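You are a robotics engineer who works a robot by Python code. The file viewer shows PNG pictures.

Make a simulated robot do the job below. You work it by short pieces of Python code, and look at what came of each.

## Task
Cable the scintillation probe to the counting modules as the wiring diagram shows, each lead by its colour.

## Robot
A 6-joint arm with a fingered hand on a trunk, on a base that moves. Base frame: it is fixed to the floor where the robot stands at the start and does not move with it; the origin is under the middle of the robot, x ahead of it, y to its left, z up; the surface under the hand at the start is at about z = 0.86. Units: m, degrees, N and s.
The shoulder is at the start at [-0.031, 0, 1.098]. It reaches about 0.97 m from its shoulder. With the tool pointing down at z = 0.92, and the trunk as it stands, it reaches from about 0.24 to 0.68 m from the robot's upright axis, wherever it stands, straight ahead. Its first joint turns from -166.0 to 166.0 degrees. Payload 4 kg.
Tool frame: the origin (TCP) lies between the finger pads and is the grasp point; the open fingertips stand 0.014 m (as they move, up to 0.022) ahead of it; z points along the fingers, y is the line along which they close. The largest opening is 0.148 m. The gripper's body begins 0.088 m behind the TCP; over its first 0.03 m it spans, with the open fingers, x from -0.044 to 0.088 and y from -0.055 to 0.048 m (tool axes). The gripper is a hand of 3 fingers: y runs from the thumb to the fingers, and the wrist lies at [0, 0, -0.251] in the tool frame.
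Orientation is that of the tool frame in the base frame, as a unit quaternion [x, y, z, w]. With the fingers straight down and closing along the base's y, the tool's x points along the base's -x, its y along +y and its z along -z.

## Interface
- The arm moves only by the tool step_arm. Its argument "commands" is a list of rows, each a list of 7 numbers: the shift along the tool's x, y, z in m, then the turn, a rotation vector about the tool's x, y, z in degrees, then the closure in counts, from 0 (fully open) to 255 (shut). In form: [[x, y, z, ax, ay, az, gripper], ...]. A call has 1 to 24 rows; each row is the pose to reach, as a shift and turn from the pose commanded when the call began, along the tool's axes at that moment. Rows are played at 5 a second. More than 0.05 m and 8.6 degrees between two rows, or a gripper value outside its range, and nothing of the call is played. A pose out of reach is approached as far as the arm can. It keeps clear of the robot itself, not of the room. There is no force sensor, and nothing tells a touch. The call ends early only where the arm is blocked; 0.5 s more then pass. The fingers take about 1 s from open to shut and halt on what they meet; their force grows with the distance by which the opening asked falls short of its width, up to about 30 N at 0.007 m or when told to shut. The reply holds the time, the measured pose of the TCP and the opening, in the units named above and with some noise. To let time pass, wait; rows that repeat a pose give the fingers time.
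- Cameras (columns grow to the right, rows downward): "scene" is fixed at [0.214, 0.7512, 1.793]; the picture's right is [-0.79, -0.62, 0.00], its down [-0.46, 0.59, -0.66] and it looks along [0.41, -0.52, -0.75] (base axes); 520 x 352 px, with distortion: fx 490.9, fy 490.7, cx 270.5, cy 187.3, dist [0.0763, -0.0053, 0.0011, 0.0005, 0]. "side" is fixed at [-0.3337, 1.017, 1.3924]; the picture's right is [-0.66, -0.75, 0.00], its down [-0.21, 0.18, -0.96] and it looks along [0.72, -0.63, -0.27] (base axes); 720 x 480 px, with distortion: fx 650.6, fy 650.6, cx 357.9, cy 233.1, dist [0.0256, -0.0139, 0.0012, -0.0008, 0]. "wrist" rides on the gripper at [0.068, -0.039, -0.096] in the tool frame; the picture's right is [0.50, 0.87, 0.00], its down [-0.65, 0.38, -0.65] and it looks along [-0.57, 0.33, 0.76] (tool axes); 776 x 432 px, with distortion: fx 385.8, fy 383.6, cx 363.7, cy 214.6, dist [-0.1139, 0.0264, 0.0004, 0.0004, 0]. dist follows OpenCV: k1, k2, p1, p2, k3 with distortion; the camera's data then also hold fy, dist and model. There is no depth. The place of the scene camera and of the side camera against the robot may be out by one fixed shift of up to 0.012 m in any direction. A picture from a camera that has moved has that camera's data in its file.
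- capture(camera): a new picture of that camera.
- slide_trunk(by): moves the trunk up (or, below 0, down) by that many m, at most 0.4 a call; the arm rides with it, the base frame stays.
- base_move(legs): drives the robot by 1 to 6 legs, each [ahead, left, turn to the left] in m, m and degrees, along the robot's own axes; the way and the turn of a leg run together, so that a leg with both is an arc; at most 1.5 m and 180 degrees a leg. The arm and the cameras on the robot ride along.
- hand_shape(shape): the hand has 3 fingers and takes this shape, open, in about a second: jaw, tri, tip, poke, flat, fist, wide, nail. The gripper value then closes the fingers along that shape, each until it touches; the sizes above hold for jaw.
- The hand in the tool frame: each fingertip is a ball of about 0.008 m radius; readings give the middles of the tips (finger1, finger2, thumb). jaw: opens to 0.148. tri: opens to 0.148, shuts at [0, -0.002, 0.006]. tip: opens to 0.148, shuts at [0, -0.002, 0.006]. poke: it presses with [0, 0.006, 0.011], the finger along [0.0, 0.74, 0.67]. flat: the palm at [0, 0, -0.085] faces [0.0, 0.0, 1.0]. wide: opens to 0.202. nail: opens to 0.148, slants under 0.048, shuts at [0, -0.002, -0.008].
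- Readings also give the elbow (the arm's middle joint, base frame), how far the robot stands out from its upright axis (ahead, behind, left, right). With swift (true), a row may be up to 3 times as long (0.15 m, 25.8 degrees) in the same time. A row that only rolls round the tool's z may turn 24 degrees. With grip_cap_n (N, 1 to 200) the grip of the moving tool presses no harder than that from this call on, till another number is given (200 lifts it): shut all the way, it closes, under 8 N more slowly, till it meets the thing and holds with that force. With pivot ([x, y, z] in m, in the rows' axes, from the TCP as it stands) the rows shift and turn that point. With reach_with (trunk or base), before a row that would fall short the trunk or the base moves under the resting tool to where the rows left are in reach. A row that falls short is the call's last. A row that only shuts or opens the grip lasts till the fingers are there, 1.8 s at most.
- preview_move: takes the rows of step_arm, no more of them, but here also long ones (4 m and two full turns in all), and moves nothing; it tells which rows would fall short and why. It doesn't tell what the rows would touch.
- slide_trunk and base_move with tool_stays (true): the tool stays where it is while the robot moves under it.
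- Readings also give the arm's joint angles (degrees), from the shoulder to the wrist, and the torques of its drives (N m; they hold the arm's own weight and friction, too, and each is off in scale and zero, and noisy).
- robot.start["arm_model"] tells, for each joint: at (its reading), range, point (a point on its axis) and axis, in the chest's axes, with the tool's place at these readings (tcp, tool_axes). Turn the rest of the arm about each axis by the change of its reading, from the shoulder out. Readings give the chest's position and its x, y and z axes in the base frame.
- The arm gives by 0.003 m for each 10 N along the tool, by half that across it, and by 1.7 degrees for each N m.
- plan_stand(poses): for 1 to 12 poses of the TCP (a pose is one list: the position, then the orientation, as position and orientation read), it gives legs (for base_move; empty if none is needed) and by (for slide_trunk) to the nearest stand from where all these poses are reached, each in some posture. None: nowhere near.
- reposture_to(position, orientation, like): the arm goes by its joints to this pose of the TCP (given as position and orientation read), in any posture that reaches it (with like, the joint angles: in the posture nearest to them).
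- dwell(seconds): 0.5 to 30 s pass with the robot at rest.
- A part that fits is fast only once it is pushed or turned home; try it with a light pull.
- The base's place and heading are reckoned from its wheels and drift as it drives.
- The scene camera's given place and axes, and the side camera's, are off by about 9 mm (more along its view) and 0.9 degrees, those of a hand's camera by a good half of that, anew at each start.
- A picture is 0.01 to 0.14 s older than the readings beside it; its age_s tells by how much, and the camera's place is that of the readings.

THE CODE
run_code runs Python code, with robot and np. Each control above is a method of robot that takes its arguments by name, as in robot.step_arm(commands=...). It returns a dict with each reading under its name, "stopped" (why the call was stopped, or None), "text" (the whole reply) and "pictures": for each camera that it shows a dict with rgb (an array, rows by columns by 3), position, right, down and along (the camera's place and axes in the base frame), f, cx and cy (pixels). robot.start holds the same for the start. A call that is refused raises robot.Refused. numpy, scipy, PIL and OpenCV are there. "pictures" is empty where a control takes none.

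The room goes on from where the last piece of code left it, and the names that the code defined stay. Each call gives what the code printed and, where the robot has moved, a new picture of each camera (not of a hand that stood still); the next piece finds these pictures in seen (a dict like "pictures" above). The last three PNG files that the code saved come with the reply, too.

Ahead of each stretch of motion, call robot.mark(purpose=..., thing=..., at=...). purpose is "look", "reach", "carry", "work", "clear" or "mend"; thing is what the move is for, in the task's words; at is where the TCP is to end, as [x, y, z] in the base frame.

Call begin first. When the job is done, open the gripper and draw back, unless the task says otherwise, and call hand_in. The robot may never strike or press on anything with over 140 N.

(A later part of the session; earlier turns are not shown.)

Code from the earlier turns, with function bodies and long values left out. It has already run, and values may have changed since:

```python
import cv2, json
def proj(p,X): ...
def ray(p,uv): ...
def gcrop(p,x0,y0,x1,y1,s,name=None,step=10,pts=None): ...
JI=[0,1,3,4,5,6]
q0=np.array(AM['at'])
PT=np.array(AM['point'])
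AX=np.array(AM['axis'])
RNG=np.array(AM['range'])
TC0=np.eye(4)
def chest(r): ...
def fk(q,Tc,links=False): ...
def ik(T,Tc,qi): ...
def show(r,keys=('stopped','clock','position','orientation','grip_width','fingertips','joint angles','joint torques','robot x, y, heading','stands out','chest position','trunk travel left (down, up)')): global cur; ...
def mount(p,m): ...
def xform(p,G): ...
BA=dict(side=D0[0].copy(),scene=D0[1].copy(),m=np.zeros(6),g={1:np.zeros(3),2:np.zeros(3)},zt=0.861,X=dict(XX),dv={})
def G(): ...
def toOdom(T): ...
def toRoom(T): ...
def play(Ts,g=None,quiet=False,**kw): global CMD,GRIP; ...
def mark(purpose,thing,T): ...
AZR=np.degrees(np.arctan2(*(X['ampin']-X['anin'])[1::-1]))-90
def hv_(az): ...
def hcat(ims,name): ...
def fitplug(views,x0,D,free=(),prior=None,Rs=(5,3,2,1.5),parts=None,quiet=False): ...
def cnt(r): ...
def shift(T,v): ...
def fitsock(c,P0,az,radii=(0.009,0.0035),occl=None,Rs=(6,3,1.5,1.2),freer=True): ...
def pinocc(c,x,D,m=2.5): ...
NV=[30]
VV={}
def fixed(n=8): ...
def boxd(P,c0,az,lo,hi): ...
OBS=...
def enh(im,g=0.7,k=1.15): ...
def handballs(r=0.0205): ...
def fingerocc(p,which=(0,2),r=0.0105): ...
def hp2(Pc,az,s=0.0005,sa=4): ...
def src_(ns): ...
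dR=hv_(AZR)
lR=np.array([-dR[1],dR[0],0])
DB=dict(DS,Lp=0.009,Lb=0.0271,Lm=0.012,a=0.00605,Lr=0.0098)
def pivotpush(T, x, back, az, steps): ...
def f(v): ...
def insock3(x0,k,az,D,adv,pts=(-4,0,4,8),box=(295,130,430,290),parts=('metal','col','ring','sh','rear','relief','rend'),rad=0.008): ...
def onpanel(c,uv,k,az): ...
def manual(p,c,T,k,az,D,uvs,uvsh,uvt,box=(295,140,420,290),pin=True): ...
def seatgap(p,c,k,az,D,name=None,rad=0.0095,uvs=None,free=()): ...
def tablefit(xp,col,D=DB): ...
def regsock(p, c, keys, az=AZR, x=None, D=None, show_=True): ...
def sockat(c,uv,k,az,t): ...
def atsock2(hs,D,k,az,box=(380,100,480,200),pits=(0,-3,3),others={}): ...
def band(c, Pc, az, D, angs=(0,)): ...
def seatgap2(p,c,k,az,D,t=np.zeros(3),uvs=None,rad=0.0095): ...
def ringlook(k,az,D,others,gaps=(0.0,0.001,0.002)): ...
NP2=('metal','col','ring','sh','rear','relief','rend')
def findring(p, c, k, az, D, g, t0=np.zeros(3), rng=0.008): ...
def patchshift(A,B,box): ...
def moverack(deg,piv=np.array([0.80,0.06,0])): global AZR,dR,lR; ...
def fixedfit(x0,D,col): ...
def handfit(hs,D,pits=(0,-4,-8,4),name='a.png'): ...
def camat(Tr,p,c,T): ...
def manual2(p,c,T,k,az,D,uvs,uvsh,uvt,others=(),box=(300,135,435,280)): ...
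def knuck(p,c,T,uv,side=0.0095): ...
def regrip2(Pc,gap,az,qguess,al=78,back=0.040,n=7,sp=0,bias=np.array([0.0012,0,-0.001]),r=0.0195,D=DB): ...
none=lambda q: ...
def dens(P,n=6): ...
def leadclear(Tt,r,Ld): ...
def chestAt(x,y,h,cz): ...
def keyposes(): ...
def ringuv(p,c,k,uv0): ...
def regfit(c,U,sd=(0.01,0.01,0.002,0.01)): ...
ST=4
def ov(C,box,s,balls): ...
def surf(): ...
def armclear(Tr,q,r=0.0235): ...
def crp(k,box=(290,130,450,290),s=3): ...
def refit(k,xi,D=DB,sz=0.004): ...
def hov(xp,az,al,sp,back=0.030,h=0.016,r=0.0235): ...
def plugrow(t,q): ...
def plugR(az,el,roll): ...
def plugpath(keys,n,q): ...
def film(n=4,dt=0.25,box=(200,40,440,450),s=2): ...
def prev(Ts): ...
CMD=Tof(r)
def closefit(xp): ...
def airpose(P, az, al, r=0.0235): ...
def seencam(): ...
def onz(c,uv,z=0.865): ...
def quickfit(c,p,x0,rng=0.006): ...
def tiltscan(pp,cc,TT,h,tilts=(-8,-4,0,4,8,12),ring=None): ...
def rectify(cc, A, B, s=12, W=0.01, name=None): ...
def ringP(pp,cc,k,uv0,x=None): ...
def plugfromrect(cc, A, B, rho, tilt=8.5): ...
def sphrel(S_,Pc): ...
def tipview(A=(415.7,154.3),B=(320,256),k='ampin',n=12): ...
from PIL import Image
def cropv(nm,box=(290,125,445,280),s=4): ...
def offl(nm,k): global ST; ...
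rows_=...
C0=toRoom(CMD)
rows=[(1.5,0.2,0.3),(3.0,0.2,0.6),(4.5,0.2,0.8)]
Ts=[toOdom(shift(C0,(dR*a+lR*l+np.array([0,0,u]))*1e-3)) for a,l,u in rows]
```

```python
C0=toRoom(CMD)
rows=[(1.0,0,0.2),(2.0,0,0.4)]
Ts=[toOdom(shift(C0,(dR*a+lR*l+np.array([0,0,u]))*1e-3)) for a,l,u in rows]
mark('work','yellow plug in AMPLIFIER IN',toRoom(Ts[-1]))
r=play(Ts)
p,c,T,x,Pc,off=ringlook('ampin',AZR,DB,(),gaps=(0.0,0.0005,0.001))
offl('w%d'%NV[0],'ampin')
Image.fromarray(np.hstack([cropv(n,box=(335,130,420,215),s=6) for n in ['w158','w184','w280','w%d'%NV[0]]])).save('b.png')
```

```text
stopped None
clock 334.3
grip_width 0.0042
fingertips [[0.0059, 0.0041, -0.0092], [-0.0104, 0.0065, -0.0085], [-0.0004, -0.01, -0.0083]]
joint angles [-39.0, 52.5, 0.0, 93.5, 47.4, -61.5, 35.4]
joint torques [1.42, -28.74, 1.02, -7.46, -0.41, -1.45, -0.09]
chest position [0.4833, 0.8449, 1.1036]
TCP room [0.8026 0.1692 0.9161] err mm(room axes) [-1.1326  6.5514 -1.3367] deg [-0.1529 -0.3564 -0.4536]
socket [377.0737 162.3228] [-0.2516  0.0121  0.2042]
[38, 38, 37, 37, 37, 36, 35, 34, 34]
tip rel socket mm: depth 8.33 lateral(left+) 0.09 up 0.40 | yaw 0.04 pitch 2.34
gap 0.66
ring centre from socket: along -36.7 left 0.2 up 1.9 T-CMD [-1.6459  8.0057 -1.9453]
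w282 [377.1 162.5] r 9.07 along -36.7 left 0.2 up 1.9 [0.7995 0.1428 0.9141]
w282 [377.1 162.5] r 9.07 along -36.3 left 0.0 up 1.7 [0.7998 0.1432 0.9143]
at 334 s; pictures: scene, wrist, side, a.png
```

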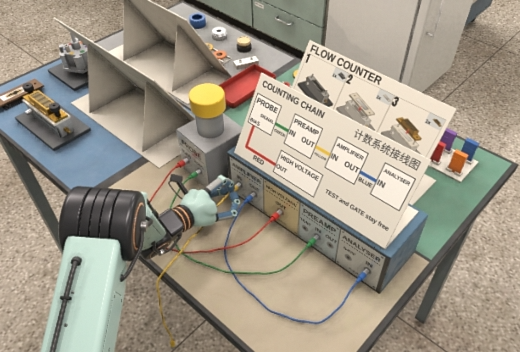

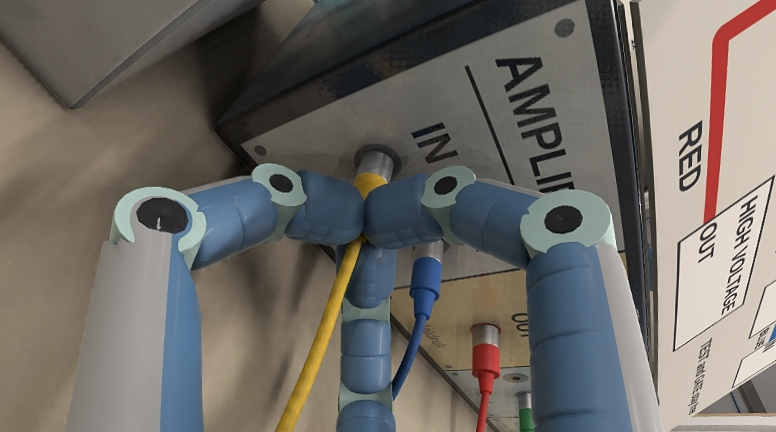

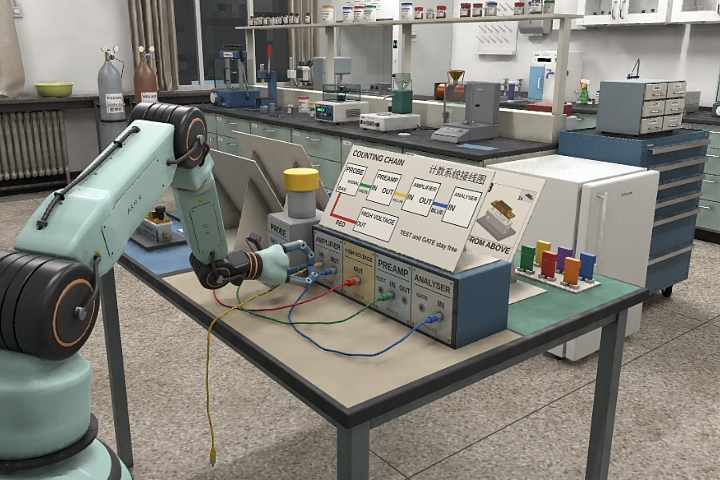

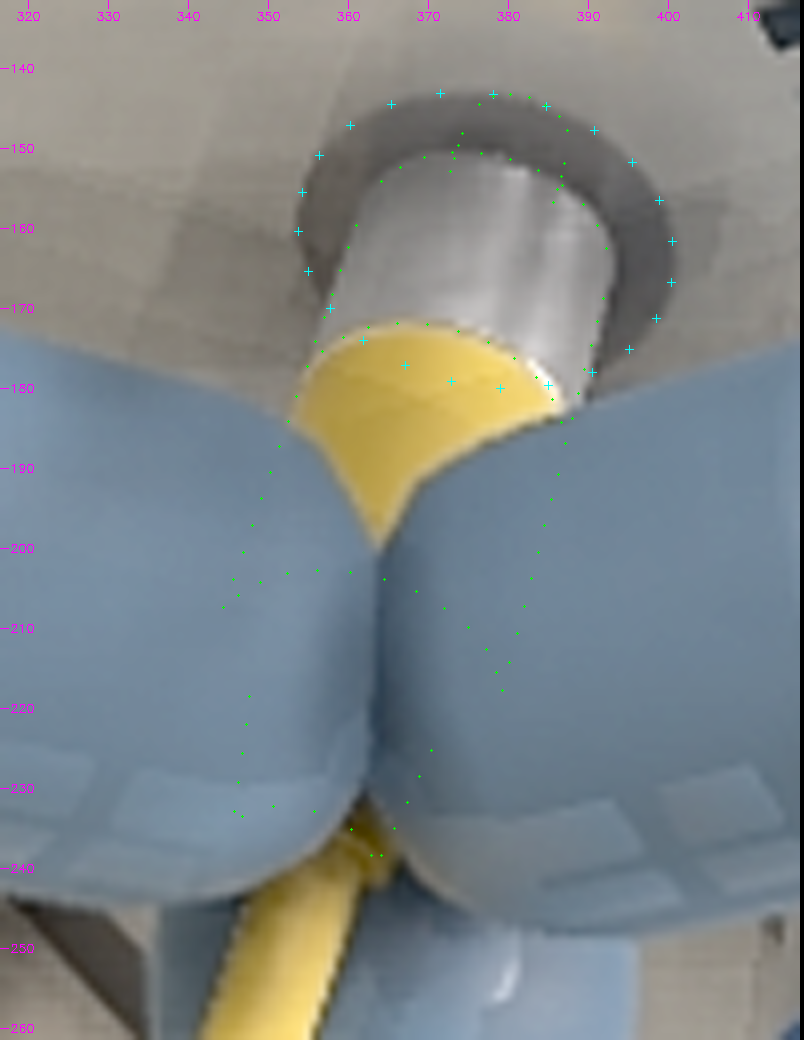

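```python
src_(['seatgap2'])
def ringcrop(nm,uv,s=10,h=32):
    im=enh(VV[nm]['p']['rgb'],0.6,1.2).astype('uint8');M=np.array([[s,0,-(uv[0]-h)*s],[0,s,-(uv[1]-h)*s]],float)
    im=cv2.warpAffine(im,M,(2*h*s,2*h*s),flags=cv2.INTER_CUBIC);cv2.putText(im,nm,(10,30),0,1,(255,0,255),2);cv2.drawMarker(im,(h*s,h*s),(255,0,255),0,20,1);return im
Image.fromarray(np.vstack([np.hstack([ringcrop('w184',(379.3,155.0)),ringcrop('w210',(376.6,157.2))]),np.hstack([ringcrop('w206',(381.1,154.2)),ringcrop('w282',(377.1,162.5))])])).save('c.png')
```

```text
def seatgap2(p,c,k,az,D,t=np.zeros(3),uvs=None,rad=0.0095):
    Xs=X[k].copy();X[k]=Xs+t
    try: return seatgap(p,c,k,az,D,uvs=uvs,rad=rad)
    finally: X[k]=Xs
at 334 s; pictures: c.png
```

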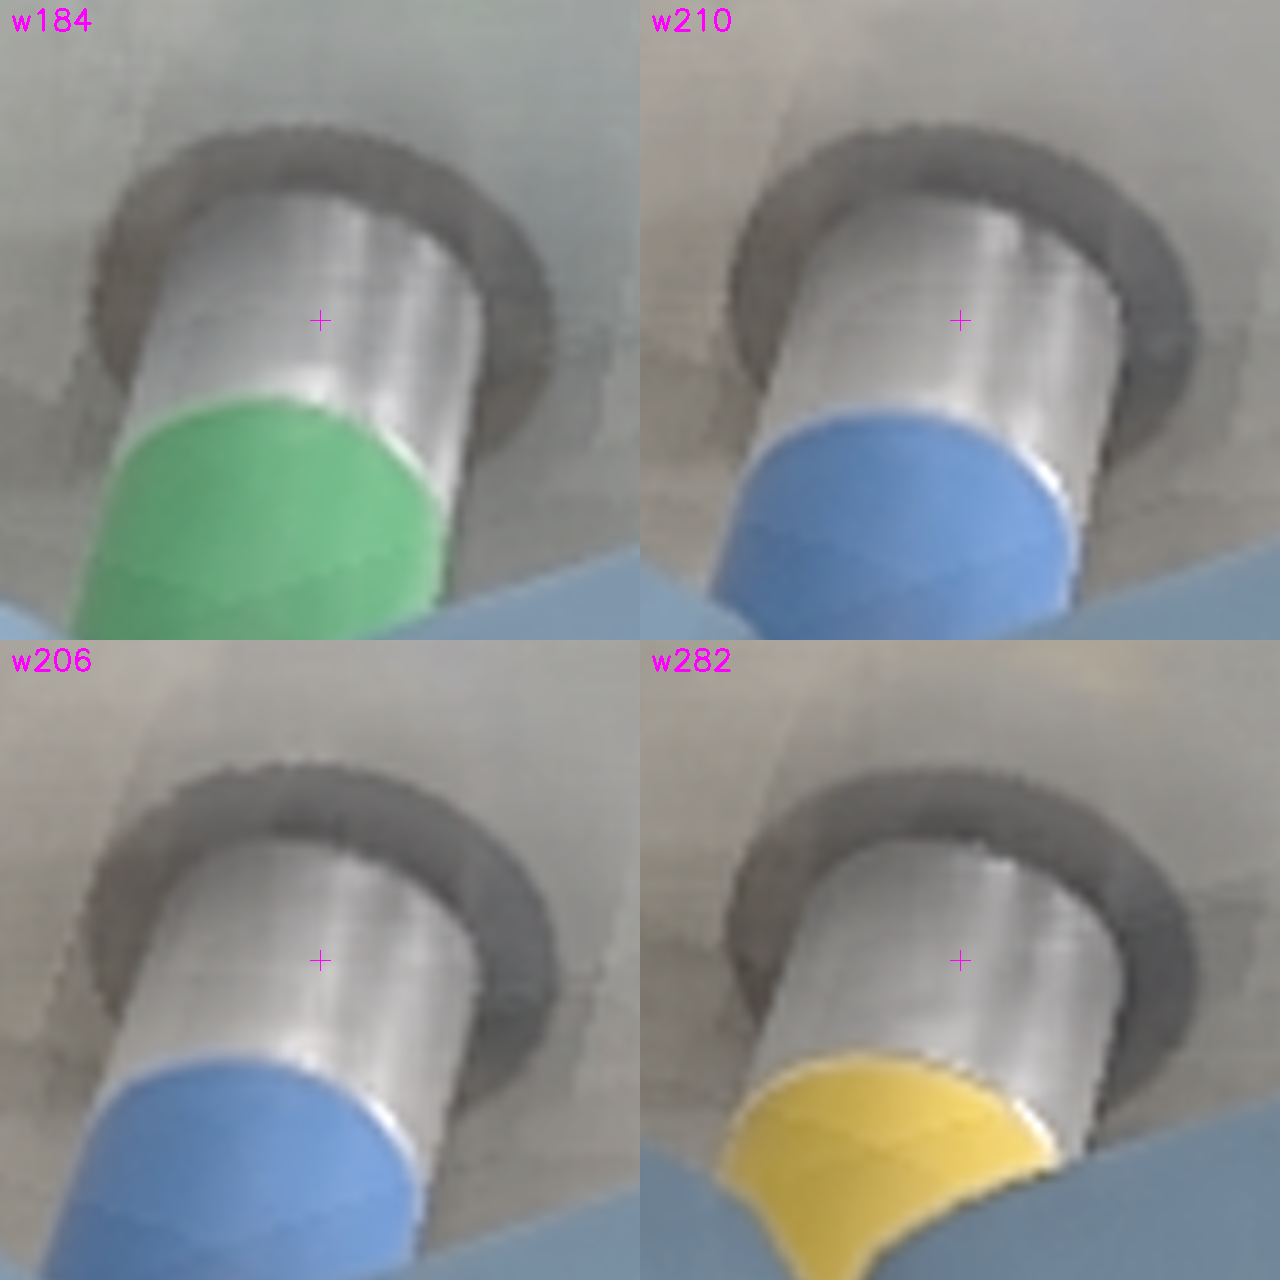

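```python
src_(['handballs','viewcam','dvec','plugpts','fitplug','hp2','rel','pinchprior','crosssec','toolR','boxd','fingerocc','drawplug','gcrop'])
print(RNG,JI,PT,AX,q0,TC0);print(OBS);print(NP2)
cs,cc=fixed(10)
a=np.array(gcrop(cs,180,400,250,480,9));b=np.array(gcrop(cc,145,300,205,352,12))
Image.fromarray(a).save('a.png');Image.fromarray(b).save('b.png')
```

```text
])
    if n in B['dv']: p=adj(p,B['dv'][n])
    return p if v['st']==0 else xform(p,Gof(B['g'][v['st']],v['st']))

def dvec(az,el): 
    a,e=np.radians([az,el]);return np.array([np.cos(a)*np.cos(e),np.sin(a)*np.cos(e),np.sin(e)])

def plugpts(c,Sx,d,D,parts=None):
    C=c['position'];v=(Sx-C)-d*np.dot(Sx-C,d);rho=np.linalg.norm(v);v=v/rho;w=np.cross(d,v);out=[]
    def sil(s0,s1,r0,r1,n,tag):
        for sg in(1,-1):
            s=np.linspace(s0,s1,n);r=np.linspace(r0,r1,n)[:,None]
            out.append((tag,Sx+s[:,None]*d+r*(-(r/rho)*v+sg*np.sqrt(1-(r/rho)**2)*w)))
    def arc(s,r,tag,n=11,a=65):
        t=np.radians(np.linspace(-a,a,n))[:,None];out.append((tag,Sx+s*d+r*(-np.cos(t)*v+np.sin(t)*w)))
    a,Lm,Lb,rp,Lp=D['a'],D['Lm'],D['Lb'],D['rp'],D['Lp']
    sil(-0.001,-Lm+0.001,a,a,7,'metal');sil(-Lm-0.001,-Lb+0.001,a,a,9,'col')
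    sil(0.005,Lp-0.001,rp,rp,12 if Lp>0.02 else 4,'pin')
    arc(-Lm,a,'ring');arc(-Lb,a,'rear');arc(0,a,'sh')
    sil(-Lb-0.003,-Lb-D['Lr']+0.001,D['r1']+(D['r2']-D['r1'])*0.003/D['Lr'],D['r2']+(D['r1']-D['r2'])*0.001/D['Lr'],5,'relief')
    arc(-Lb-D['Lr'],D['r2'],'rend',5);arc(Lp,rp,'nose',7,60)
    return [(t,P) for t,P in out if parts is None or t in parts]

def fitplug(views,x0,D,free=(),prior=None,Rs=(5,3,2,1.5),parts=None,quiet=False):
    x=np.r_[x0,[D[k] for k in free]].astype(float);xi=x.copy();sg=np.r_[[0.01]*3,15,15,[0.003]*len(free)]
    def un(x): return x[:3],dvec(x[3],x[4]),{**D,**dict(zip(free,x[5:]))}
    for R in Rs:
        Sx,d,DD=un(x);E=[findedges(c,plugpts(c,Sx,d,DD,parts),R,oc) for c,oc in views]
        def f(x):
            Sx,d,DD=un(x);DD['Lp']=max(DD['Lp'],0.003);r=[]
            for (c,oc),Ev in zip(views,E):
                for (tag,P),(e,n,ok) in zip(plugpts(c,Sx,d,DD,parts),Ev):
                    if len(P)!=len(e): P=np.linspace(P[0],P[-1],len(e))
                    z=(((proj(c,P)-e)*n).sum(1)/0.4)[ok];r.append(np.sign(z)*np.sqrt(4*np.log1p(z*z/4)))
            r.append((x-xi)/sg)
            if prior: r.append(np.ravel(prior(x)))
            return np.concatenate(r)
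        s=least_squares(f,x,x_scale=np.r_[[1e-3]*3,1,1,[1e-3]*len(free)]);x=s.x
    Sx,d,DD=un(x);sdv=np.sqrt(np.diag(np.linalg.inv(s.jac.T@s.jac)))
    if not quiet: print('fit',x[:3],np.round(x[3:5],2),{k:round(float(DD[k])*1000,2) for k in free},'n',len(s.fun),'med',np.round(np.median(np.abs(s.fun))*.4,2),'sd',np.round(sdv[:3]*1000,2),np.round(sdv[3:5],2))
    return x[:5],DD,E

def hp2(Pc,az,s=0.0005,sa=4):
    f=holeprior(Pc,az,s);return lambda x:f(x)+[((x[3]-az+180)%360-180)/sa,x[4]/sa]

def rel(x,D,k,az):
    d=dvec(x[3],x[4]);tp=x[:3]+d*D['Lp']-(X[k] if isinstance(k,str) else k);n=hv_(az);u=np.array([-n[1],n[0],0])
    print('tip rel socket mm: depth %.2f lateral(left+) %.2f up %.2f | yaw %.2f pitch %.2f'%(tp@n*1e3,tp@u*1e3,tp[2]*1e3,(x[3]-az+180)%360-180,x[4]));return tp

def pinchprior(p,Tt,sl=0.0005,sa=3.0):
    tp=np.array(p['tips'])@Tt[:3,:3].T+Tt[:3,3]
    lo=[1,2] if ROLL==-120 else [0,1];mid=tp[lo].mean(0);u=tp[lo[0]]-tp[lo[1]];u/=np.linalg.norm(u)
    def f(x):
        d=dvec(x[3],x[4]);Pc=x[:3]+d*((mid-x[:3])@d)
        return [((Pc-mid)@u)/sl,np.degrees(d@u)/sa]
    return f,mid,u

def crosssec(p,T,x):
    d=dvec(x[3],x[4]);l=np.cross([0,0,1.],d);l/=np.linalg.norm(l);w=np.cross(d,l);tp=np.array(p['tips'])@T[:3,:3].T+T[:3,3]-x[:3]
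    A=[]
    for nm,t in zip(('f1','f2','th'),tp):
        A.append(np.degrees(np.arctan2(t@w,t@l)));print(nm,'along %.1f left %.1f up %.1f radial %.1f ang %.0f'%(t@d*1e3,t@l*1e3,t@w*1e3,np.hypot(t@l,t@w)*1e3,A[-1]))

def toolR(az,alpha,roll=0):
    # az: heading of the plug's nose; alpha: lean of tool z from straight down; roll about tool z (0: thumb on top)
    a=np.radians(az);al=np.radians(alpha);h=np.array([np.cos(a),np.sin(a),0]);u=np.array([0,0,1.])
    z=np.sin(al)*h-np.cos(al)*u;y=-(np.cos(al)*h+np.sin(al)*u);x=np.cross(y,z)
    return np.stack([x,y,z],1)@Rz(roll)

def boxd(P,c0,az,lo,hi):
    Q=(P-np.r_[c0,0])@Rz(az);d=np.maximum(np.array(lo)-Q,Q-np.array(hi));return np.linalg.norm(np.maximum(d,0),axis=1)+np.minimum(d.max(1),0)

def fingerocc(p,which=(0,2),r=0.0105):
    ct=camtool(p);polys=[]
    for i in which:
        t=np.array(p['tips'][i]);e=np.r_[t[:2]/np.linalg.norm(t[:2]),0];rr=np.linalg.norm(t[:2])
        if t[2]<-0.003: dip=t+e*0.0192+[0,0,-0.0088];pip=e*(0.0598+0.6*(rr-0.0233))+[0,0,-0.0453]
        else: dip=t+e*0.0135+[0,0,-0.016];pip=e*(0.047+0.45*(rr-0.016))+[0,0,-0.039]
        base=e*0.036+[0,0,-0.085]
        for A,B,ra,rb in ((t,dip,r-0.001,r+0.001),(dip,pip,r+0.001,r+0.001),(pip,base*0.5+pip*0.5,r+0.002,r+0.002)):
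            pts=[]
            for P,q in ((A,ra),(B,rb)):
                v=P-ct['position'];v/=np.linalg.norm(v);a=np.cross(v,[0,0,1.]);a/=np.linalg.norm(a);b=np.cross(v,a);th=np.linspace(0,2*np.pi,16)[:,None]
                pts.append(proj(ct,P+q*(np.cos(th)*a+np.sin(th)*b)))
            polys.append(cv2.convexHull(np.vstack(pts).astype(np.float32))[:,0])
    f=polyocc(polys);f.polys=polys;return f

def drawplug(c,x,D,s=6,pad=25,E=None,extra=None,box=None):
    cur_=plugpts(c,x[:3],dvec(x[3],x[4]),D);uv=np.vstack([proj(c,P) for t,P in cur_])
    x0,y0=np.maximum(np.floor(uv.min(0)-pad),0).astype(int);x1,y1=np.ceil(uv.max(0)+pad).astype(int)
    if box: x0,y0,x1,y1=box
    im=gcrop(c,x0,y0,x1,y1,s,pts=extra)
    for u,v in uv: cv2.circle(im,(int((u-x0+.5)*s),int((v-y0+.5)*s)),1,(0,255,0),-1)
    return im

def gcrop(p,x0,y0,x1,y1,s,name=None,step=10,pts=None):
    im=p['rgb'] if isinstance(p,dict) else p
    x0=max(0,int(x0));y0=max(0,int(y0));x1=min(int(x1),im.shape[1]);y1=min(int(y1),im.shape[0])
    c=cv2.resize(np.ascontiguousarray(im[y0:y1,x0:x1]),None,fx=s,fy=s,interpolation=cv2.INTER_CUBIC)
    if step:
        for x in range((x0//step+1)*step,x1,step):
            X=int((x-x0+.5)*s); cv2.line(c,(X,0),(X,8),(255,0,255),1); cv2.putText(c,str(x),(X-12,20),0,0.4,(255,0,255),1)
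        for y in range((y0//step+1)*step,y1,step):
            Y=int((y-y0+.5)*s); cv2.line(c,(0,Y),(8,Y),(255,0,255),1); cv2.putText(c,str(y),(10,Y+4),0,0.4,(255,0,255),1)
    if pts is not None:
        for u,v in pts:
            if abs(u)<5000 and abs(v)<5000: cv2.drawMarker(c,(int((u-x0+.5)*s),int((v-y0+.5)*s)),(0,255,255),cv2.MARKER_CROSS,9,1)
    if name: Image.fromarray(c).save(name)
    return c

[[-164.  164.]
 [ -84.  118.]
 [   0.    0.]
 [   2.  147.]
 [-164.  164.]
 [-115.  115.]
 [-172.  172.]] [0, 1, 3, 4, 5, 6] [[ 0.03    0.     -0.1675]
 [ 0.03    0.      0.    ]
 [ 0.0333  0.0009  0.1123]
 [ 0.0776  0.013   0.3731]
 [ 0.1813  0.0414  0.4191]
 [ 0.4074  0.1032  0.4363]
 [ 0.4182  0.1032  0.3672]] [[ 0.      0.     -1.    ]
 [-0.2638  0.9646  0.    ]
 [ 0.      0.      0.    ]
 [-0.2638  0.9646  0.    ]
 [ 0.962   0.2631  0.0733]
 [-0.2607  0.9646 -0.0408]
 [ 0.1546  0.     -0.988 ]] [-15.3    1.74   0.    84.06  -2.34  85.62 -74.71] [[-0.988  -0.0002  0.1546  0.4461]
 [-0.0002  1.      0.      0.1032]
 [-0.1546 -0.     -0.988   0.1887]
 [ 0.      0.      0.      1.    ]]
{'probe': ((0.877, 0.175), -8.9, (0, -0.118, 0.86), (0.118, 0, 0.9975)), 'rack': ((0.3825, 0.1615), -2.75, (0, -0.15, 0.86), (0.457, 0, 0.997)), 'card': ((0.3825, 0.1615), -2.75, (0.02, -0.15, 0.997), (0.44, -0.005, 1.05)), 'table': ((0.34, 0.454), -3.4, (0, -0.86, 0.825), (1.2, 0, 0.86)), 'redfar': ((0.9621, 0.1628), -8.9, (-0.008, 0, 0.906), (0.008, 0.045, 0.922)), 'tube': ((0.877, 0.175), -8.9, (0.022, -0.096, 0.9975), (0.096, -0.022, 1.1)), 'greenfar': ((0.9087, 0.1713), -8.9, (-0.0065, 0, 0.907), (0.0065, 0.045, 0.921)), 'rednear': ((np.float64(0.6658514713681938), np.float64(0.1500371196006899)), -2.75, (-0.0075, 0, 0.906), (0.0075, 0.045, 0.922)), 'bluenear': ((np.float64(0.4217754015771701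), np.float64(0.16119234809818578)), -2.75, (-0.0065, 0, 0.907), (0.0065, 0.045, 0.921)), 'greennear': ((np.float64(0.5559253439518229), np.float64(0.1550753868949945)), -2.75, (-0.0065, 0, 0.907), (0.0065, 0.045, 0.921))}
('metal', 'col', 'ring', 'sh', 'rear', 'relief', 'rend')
at 334 s; pictures: a.png, b.png
```

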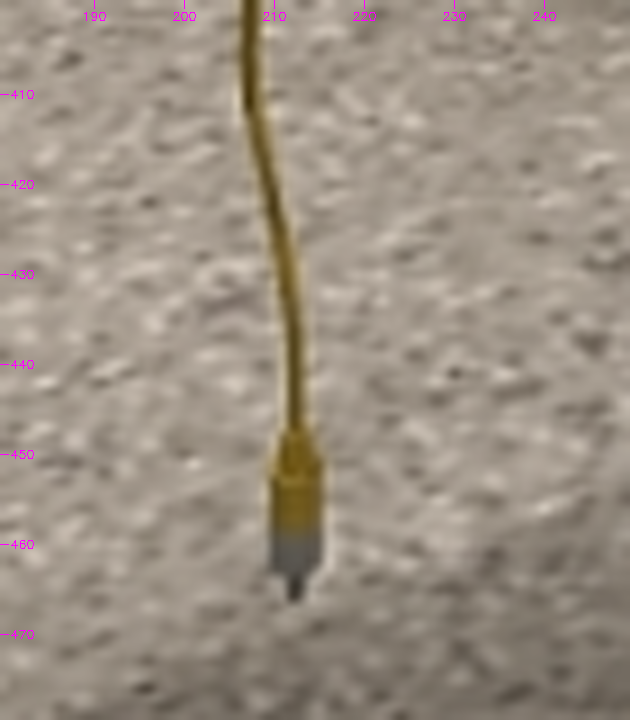

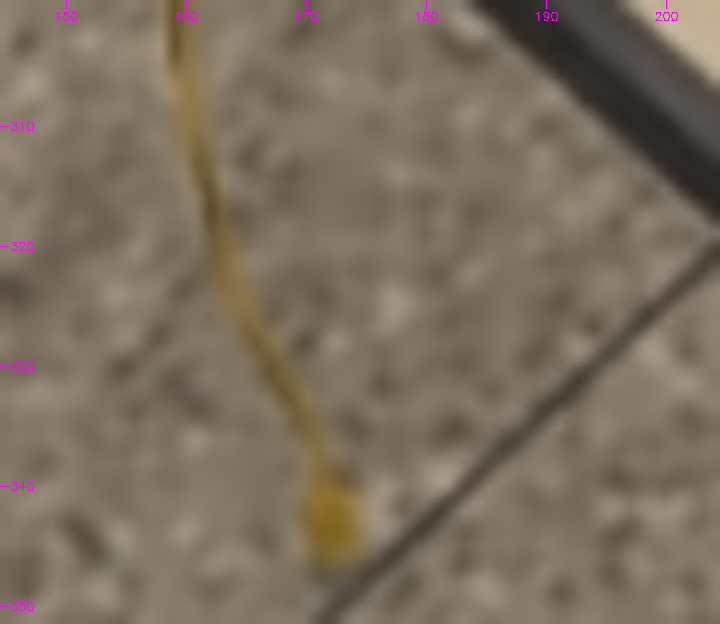

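```python
def tri2(ca,ua,cb,ub):
    A=np.zeros((3,3));b=np.zeros(3)
    for c_,u in ((ca,ua),(cb,ub)):
        d=ray(c_,np.array(u,float));d=d/np.linalg.norm(d);M=np.eye(3)-np.outer(d,d);A+=M;b+=M@c_['position']
    P=np.linalg.solve(A,b);return P,proj(ca,P)[0]-ua,proj(cb,P)[0]-ub
PH,e1,e2=tri2(cs,(212.4,455.3),cc,(172.0,343.2));print(PH,e1,e2)
print(tri2(cs,(212.2,447.3),cc,(171.6,338.8)))
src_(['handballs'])
Tc=chest(cur);print(toRoom(Tc))
def edgeclear(Tr,q,r=0.03):
    _,Lk=fk(q,Tc,True);Lr=Lk@G()[:3,:3].T+G()[:3,3];w=Lr[4];fa=(w-Lr[3]);fa/=np.linalg.norm(fa)
    ss=np.array([[0.095,0.048],[0.11,0.047],[0.125,0.042],[0.14,0.037],[0.16,0.033],[0.185,0.04],[0.205,0.042],[0.225,0.042]])
    B,nf=handballs(r);parts={'hand':(B[:,:3]@Tr[:3,:3].T+Tr[:3,3],B[:,3]),'neck':(Tr[:3,3]-ss[:,:1]*Tr[:3,2],ss[:,1]),'drum':(w[None],0.058),'fore':(np.array([w-fa*s for s in np.arange(0.03,0.34,0.02)]),0.058)}
    return {k:int(round((boxd(P,*OBS['table'])-rr).min()*1e3)) for k,(P,rr) in parts.items()},Lr
for az in (-30,-45,-60,-75,-90):
    for al in (18,24,30):
        Ta=airpose(PH,az,al,0.0145);o=[]
        for g in ([-30,70,0,90,0,-20,0],[-30,70,0,90,90,40,90],[-30,70,0,90,-90,40,-90]):
            q,e=ik(toOdom(Ta),Tc,g)
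            if e<0.5: o=q;break
        print(az,al,np.round(o[JI]),edgeclear(Ta,o)[0])
```

```text
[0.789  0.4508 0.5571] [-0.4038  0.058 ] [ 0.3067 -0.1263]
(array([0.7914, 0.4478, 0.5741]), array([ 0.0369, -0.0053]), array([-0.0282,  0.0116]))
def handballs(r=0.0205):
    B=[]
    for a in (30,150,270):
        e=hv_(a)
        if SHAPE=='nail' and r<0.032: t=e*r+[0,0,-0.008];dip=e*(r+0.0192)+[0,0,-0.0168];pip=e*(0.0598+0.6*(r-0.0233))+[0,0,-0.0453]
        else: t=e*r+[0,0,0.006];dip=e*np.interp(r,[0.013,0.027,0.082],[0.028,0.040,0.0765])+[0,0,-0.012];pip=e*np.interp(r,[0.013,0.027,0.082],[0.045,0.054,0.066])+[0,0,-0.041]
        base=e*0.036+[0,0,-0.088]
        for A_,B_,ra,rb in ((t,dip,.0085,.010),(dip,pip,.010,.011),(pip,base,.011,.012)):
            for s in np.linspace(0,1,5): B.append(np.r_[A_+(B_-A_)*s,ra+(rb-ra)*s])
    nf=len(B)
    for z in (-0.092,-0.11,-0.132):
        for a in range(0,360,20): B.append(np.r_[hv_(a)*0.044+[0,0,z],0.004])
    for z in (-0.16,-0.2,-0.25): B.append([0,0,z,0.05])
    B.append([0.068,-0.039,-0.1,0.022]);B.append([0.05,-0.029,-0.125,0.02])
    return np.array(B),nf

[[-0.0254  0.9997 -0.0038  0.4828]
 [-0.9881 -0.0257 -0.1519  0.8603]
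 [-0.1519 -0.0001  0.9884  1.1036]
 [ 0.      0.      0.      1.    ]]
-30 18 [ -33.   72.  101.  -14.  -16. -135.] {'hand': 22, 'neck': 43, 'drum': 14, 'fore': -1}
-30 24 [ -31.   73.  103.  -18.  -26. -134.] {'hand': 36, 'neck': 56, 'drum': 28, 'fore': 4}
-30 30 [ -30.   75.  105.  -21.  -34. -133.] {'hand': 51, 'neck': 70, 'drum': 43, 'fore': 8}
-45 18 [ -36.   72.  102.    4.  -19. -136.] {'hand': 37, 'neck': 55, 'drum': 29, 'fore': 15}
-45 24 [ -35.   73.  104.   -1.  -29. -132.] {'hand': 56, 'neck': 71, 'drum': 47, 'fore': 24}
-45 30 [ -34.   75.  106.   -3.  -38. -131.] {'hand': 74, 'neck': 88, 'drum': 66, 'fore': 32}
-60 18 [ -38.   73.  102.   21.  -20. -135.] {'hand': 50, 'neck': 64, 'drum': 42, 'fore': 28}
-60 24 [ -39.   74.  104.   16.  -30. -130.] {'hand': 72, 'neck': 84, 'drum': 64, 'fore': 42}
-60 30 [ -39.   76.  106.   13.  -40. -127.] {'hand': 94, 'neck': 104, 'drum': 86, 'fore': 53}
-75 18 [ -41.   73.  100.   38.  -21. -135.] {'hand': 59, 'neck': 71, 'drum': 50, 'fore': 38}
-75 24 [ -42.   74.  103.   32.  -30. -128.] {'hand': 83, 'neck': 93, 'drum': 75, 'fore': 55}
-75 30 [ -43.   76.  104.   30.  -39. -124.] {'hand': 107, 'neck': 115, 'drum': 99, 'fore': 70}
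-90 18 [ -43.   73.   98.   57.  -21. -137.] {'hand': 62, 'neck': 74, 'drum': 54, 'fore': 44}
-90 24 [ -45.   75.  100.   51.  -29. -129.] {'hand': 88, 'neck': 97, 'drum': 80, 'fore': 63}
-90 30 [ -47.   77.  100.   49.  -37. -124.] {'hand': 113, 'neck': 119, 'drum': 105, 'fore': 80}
at 334 s; pictures: none, as the robot has not moved
```

```python
C0=toRoom(CMD)
mark('work','yellow plug in AMPLIFIER IN',shift(C0,[0,0,0.002]))
rows=[(0,0,1.2,0.0085),(0,0,2.2,0.0085)]
Ts=[toOdom(shift(C0,(dR*a+lR*l+np.array([0,0,u]))*1e-3)) for a,l,u,_ in rows]
r=play(Ts,[cnt(v[3]) for v in rows],quiet=True)
p,c,T,x,Pc,off=ringlook('ampin',AZR,DB,(),gaps=(0.0,0.0005,0.001))
rows=[(-7,0,0,0.0085),(-12,0,-1,0.018),(-21,0,3,0.0215)]
Ts=[toOdom(shift(C0,(dR*a+lR*l+np.array([0,0,u]))*1e-3)) for a,l,u,_ in rows]
mark('clear','yellow plug in AMPLIFIER IN',toRoom(Ts[-1]))
r=play(Ts,[cnt(v[3]) for v in rows],grip_cap_n=22)
p,c,T,x,Pc,off=ringlook('ampin',AZR,DB,(),gaps=(0.0,0.0005,0.001))
```

```text
TCP room [0.8018 0.1688 0.9168] err mm(room axes) [-1.9071  6.1041 -2.8367] deg [ 0.0845 -0.0098 -0.1898]
socket [374.5508 164.2512] [ 2.8673 -0.1377 -0.2223]
[34, 34, 34, 34, 34, 33, 33, 33, 33]
tip rel socket mm: depth 8.60 lateral(left+) -0.06 up 0.09 | yaw -0.64 pitch -0.07
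gap 0.40
ring centre from socket: along -35.5 left -0.2 up 2.6 T-CMD [ 1.0456  6.6822 -3.9053]
stopped None
clock 336.0
grip_width 0.0264
fingertips [[0.0184, 0.0115, -0.0078], [-0.0191, 0.0111, -0.0075], [-0.0005, -0.0211, -0.0081]]
joint angles [-40.0, 51.3, 0.0, 96.6, 47.3, -63.6, 37.1]
joint torques [-3.5, -25.54, 1.04, -4.36, -0.14, -0.8, -0.09]
chest position [0.4826, 0.8451, 1.104]
TCP room [0.8019 0.1835 0.9183] err mm(room axes) [-2.7995 -0.1382 -2.1367] deg [-0.0058  0.1461 -0.1095]
socket [374.4343 139.9382] [ 0.9105 -0.0437 -0.4251]
[79, 79, 79, 79, 78, 78, 78, 78, 61]
tip rel socket mm: depth 7.81 lateral(left+) 0.55 up 0.51 | yaw 1.72 pitch 2.00
gap 1.18
ring centre from socket: along -49.9 left -0.9 up 5.5 T-CMD [-2.2916  1.2577 -2.9017]
at 337 s; pictures: scene, wrist, side, a.png
```

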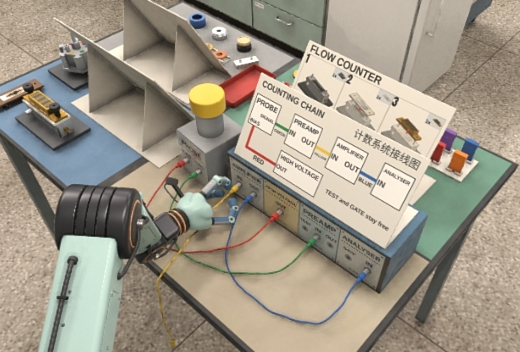

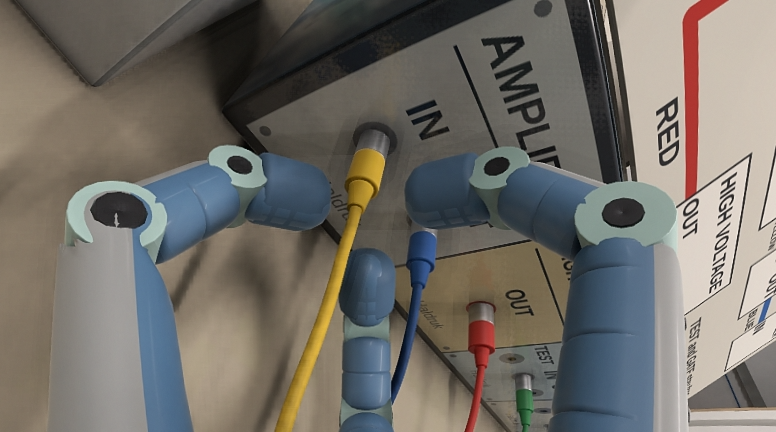

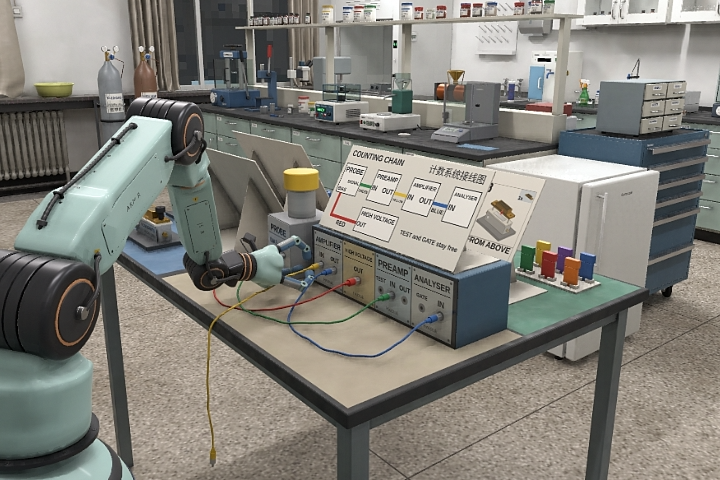

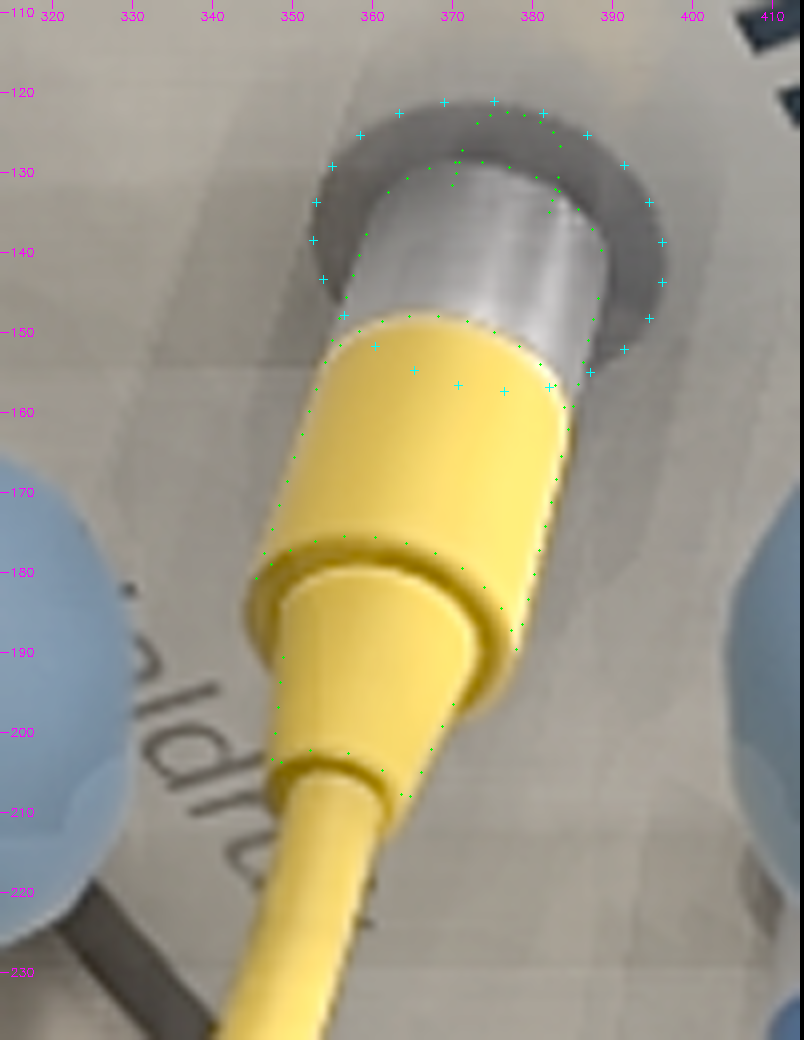

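```python
def gapfit(nm,k,uv0=None,D=DB,az=None,rr=0.00903,show_=None):
    global ST
    az=AZR if az is None else az
    v=VV[nm];S0=ST;ST=v['st']
    try:
        pp=v['p'];cc=xform(mount(pp,BA['m']),G());oc=fingerocc(pp,r=0.0095)
        P_,uv=findring(pp,cc,k,az,D,0.0005)
        po=pinocc(cc,np.r_[P_-hv_(az)*0.0005,az,0],D)
        P2,uv2,xx,m=fitsock(cc,P_,az,radii=(0.009,),occl=lambda q:po(q)|oc(q))
        Pc=cc['position']+(P2-cc['position'])*rr/xx[2]
        out=[]
        for parts in (('metal','sh'),('metal','sh','col','ring'),NP2):
            x,_,E=fitplug([(cc,oc)],np.r_[Pc-hv_(az)*0.0005,az,1],D,prior=hp2(Pc,az,0.00005,2.0),Rs=(2,1.5,1.2),parts=parts,quiet=True)
            out.append('gap %.2f yaw %.1f pitch %.1f'%(-(x[:3]-Pc)@hv_(az)*1e3,x[3]-az,x[4]))
        print(nm,k,np.round(uv2,1),'r %.2f'%(xx[2]*1e3),' | '.join(out));return uv2
    finally: ST=S0
U={}
for nm,k in [('w154','anin'),('w158','anin'),('w160','anin'),('w182','prein'),('w184','prein'),('w186','prein'),('w206','ampout'),('w211','ampout'),('w282','ampin'),('w284','ampin'),('w286','ampin')]:
    U[nm]=gapfit(nm,k)
Image.fromarray(np.vstack([np.hstack([ringcrop(n,U[n]) for n in r_]) for r_ in (['w160','w186'],['w284','w286'])])).save('c.png')
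```

```text
w154 anin [387.2 147.1] r 9.34 gap 0.75 yaw -2.0 pitch 3.1 | gap 0.62 yaw -0.5 pitch 3.2 | gap 0.70 yaw -0.1 pitch 2.2
w158 anin [381.7 154.9] r 9.12 gap 0.24 yaw -1.9 pitch 1.9 | gap 0.30 yaw -2.2 pitch 1.5 | gap -0.06 yaw -0.6 pitch 2.7
w160 anin [378.7 142.4] r 9.12 gap 0.53 yaw -3.4 pitch 1.9 | gap 0.48 yaw -2.6 pitch 1.5 | gap -0.02 yaw -0.2 pitch 2.4
w182 prein [386.8 149.6] r 9.01 gap 0.91 yaw -0.3 pitch 0.7 | gap 0.70 yaw 1.8 pitch 1.8 | gap 0.88 yaw 1.0 pitch 1.5
w184 prein [379.3 155. ] r 9.03 gap 0.20 yaw -0.2 pitch -0.3 | gap 0.20 yaw 0.3 pitch -0.3 | gap 0.23 yaw 0.2 pitch -0.4
w186 prein [377.4 143.6] r 8.90 gap 0.18 yaw 0.2 pitch 0.4 | gap 0.21 yaw -0.0 pitch 0.3 | gap 0.37 yaw -0.6 pitch 0.0
w206 ampout [381.1 154.2] r 9.13 gap 0.89 yaw -2.0 pitch 2.0 | gap 0.65 yaw 0.6 pitch 3.2 | gap 0.73 yaw 0.2 pitch 2.9
w211 ampout [376.6 157.2] r 8.73 gap 0.50 yaw 0.2 pitch 0.3 | gap 0.46 yaw 0.8 pitch 0.9 | gap 0.54 yaw 0.5 pitch 0.6
w282 ampin [377.  162.5] r 9.07 gap 0.58 yaw -0.6 pitch 1.7 | gap 0.58 yaw -0.4 pitch 1.3 | gap 0.58 yaw -0.4 pitch 1.3
w284 ampin [374.5 164.2] r 8.99 gap 0.20 yaw 0.4 pitch 0.7 | gap 0.27 yaw -0.4 pitch 0.1 | gap 0.22 yaw -0.3 pitch 0.5
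w286 ampin [374.4 140.1] r 9.10 gap 0.86 yaw 0.0 pitch 1.2 | gap 0.91 yaw 0.5 pitch 1.1 | gap 0.69 yaw 1.4 pitch 1.9
at 337 s; pictures: c.png
```

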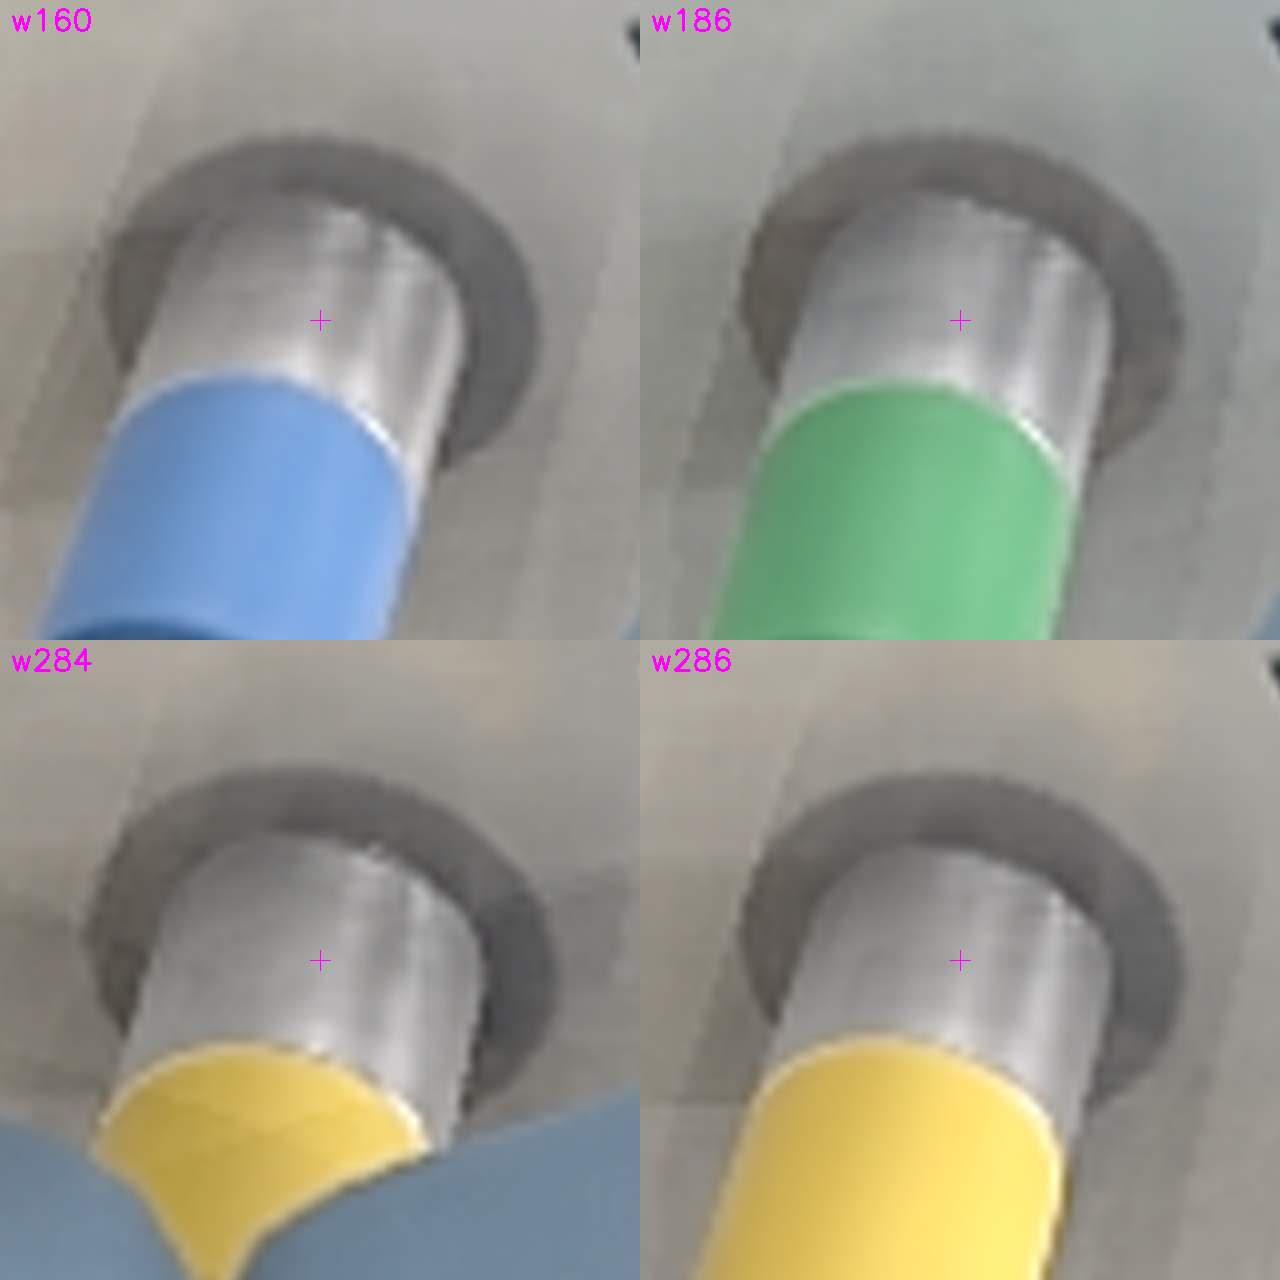

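```python
C1=toRoom(CMD)
rows=[(3,0.6,-3.5,0.016),(4.5,0.8,-6,0.011),(5,0.8,-6,0.0085),(7,0.8,-5.3,0.0085),(10.5,0.6,-3.7,0.0085),(14,0.3,-2.2,0.0085),(17,0,-1.2,0.0085)]
Ts=[toOdom(shift(C1,(dR*a+lR*l+np.array([0,0,u]))*1e-3)) for a,l,u,_ in rows]
mark('mend','yellow plug in AMPLIFIER IN',toRoom(Ts[-1]))
r=play(Ts,[cnt(v[3]) for v in rows],grip_cap_n=10)
p,c,T,x,Pc,off=ringlook('ampin',AZR,DB,(),gaps=(0.0,0.0005,0.001))
gapfit('w%d'%NV[0],'ampin')
```

```text
stopped None
clock 339.0
grip_width 0.0015
fingertips [[0.0058, 0.0044, -0.0097], [-0.0073, 0.0052, -0.0075], [-0.0001, -0.0093, -0.0083]]
joint angles [-39.3, 52.1, 0.0, 94.4, 47.1, -62.1, 36.1]
joint torques [3.17, -30.47, 0.96, -8.59, -0.46, -2.16, -0.06]
chest position [0.483, 0.8461, 1.1041]
TCP room [0.8031 0.175  0.9168] err mm(room axes) [-0.8743  8.3936 -2.4367] deg [ 0.0518 -0.0741 -0.1151]
socket [377.2501 150.39  ] [ 2.7576 -0.1325  0.9293]
[52, 52, 52, 52, 52, 49, 48, 46, 44]
tip rel socket mm: depth 8.83 lateral(left+) -0.35 up -0.26 | yaw -1.41 pitch -2.09
gap 0.17
ring centre from socket: along -40.8 left -1.6 up 2.1 T-CMD [-1.0505  8.3548 -3.6843]
w288 ampin [377.4 150. ] r 8.80 gap 0.24 yaw 0.6 pitch -1.0 | gap 0.41 yaw -0.9 pitch -1.7 | gap 0.19 yaw -0.3 pitch -1.0
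at 339 s; pictures: scene, wrist, side, a.png
```

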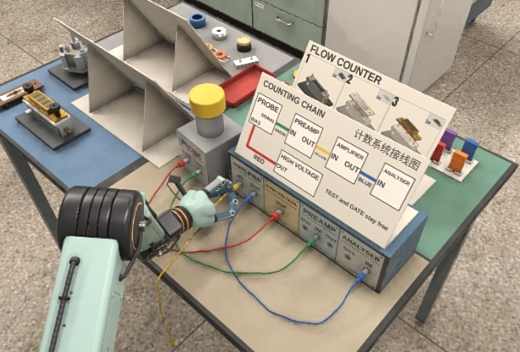

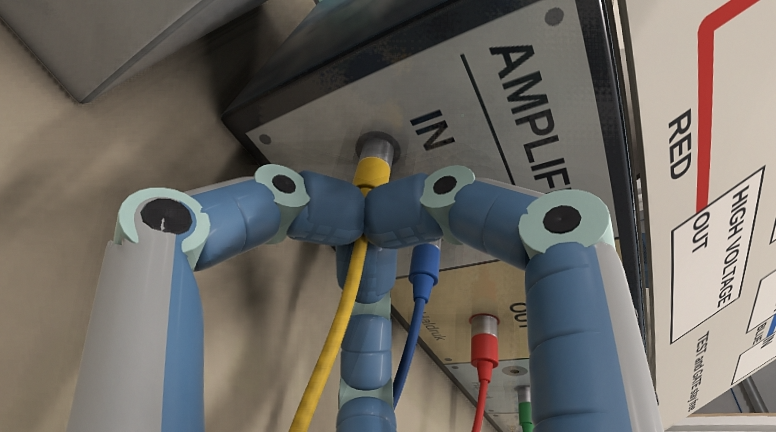

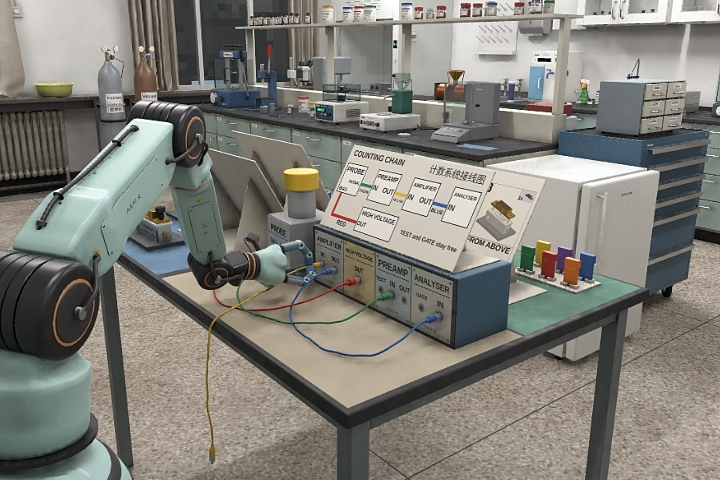

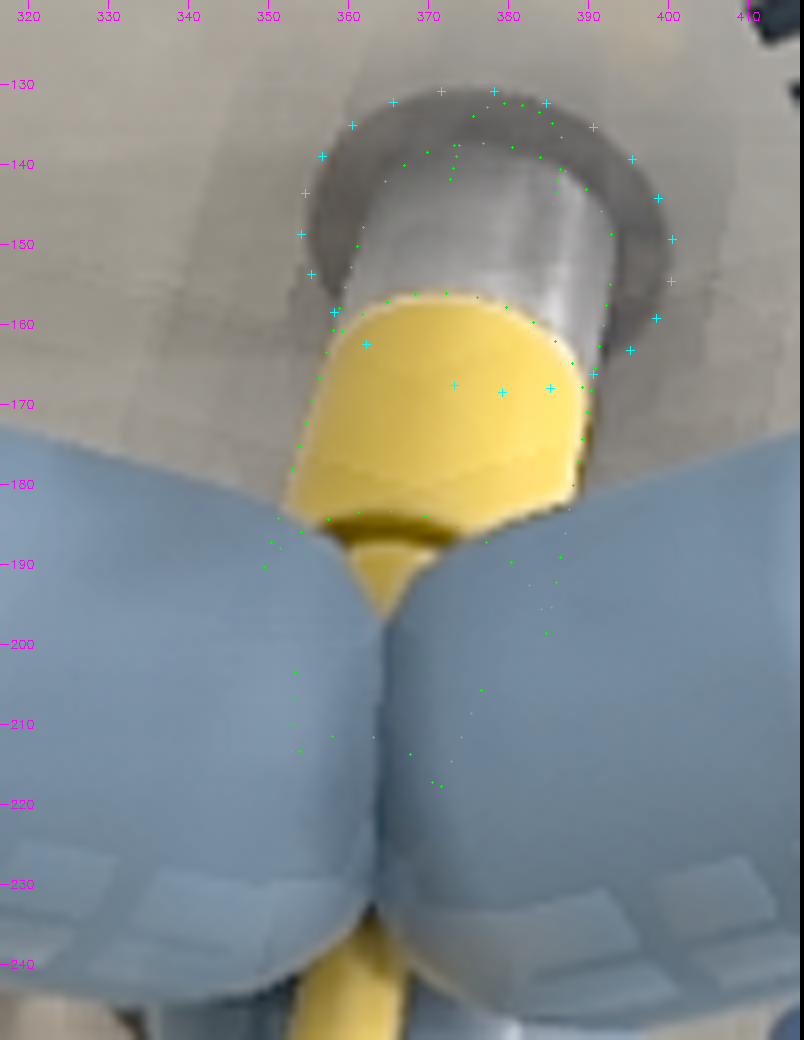

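```python
C0=toRoom(CMD)
rows=[(-4.5,0,-1.5,0.0085),(-7.5,0,-2.5,0.017),(-17,0,1,0.0215)]
Ts=[toOdom(shift(C0,(dR*a+lR*l+np.array([0,0,u]))*1e-3)) for a,l,u,_ in rows]
mark('clear','yellow plug in AMPLIFIER IN',toRoom(Ts[-1]))
r=play(Ts,[cnt(v[3]) for v in rows],grip_cap_n=22)
p,c,T,x,Pc,off=ringlook('ampin',AZR,DB,(),gaps=(0.0,0.0005,0.001))
gapfit('w%d'%NV[0],'ampin')
cs,cc=fixed(10)
a=np.array(gcrop(cs,180,400,250,480,9));b=np.array(gcrop(cc,145,300,205,352,12))
hcat([a,b],'b.png')
```

```text
stopped None
clock 340.3
grip_width 0.0265
fingertips [[0.0191, 0.0106, -0.0083], [-0.0201, 0.0103, -0.0077], [-0.0001, -0.0226, -0.008]]
joint angles [-40.0, 51.3, 0.0, 96.5, 47.4, -63.6, 37.0]
joint torques [-3.08, -25.02, 1.0, -4.33, -0.11, -0.87, -0.1]
chest position [0.4832, 0.8436, 1.1045]
TCP room [0.8016 0.1842 0.9184] err mm(room axes) [-3.141   0.5425 -1.8367] deg [-0.1515  0.0398 -0.0506]
socket [375.7476 135.4755] [ 2.666  -0.1281  1.3353]
[79, 79, 78, 78, 78, 77, 68, 66, 65]
tip rel socket mm: depth 8.59 lateral(left+) -0.14 up -0.06 | yaw -0.14 pitch -1.18
gap 0.41
ring centre from socket: along -50.1 left -1.7 up 3.5 T-CMD [-2.3     1.1492 -2.5058]
w290 ampin [375.9 135.1] r 8.82 gap 0.58 yaw 0.6 pitch -1.1 | gap 0.86 yaw -0.8 pitch -2.1 | gap 0.35 yaw 0.8 pitch -0.0
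at 341 s; pictures: scene, wrist, side, a.png, b.png
```

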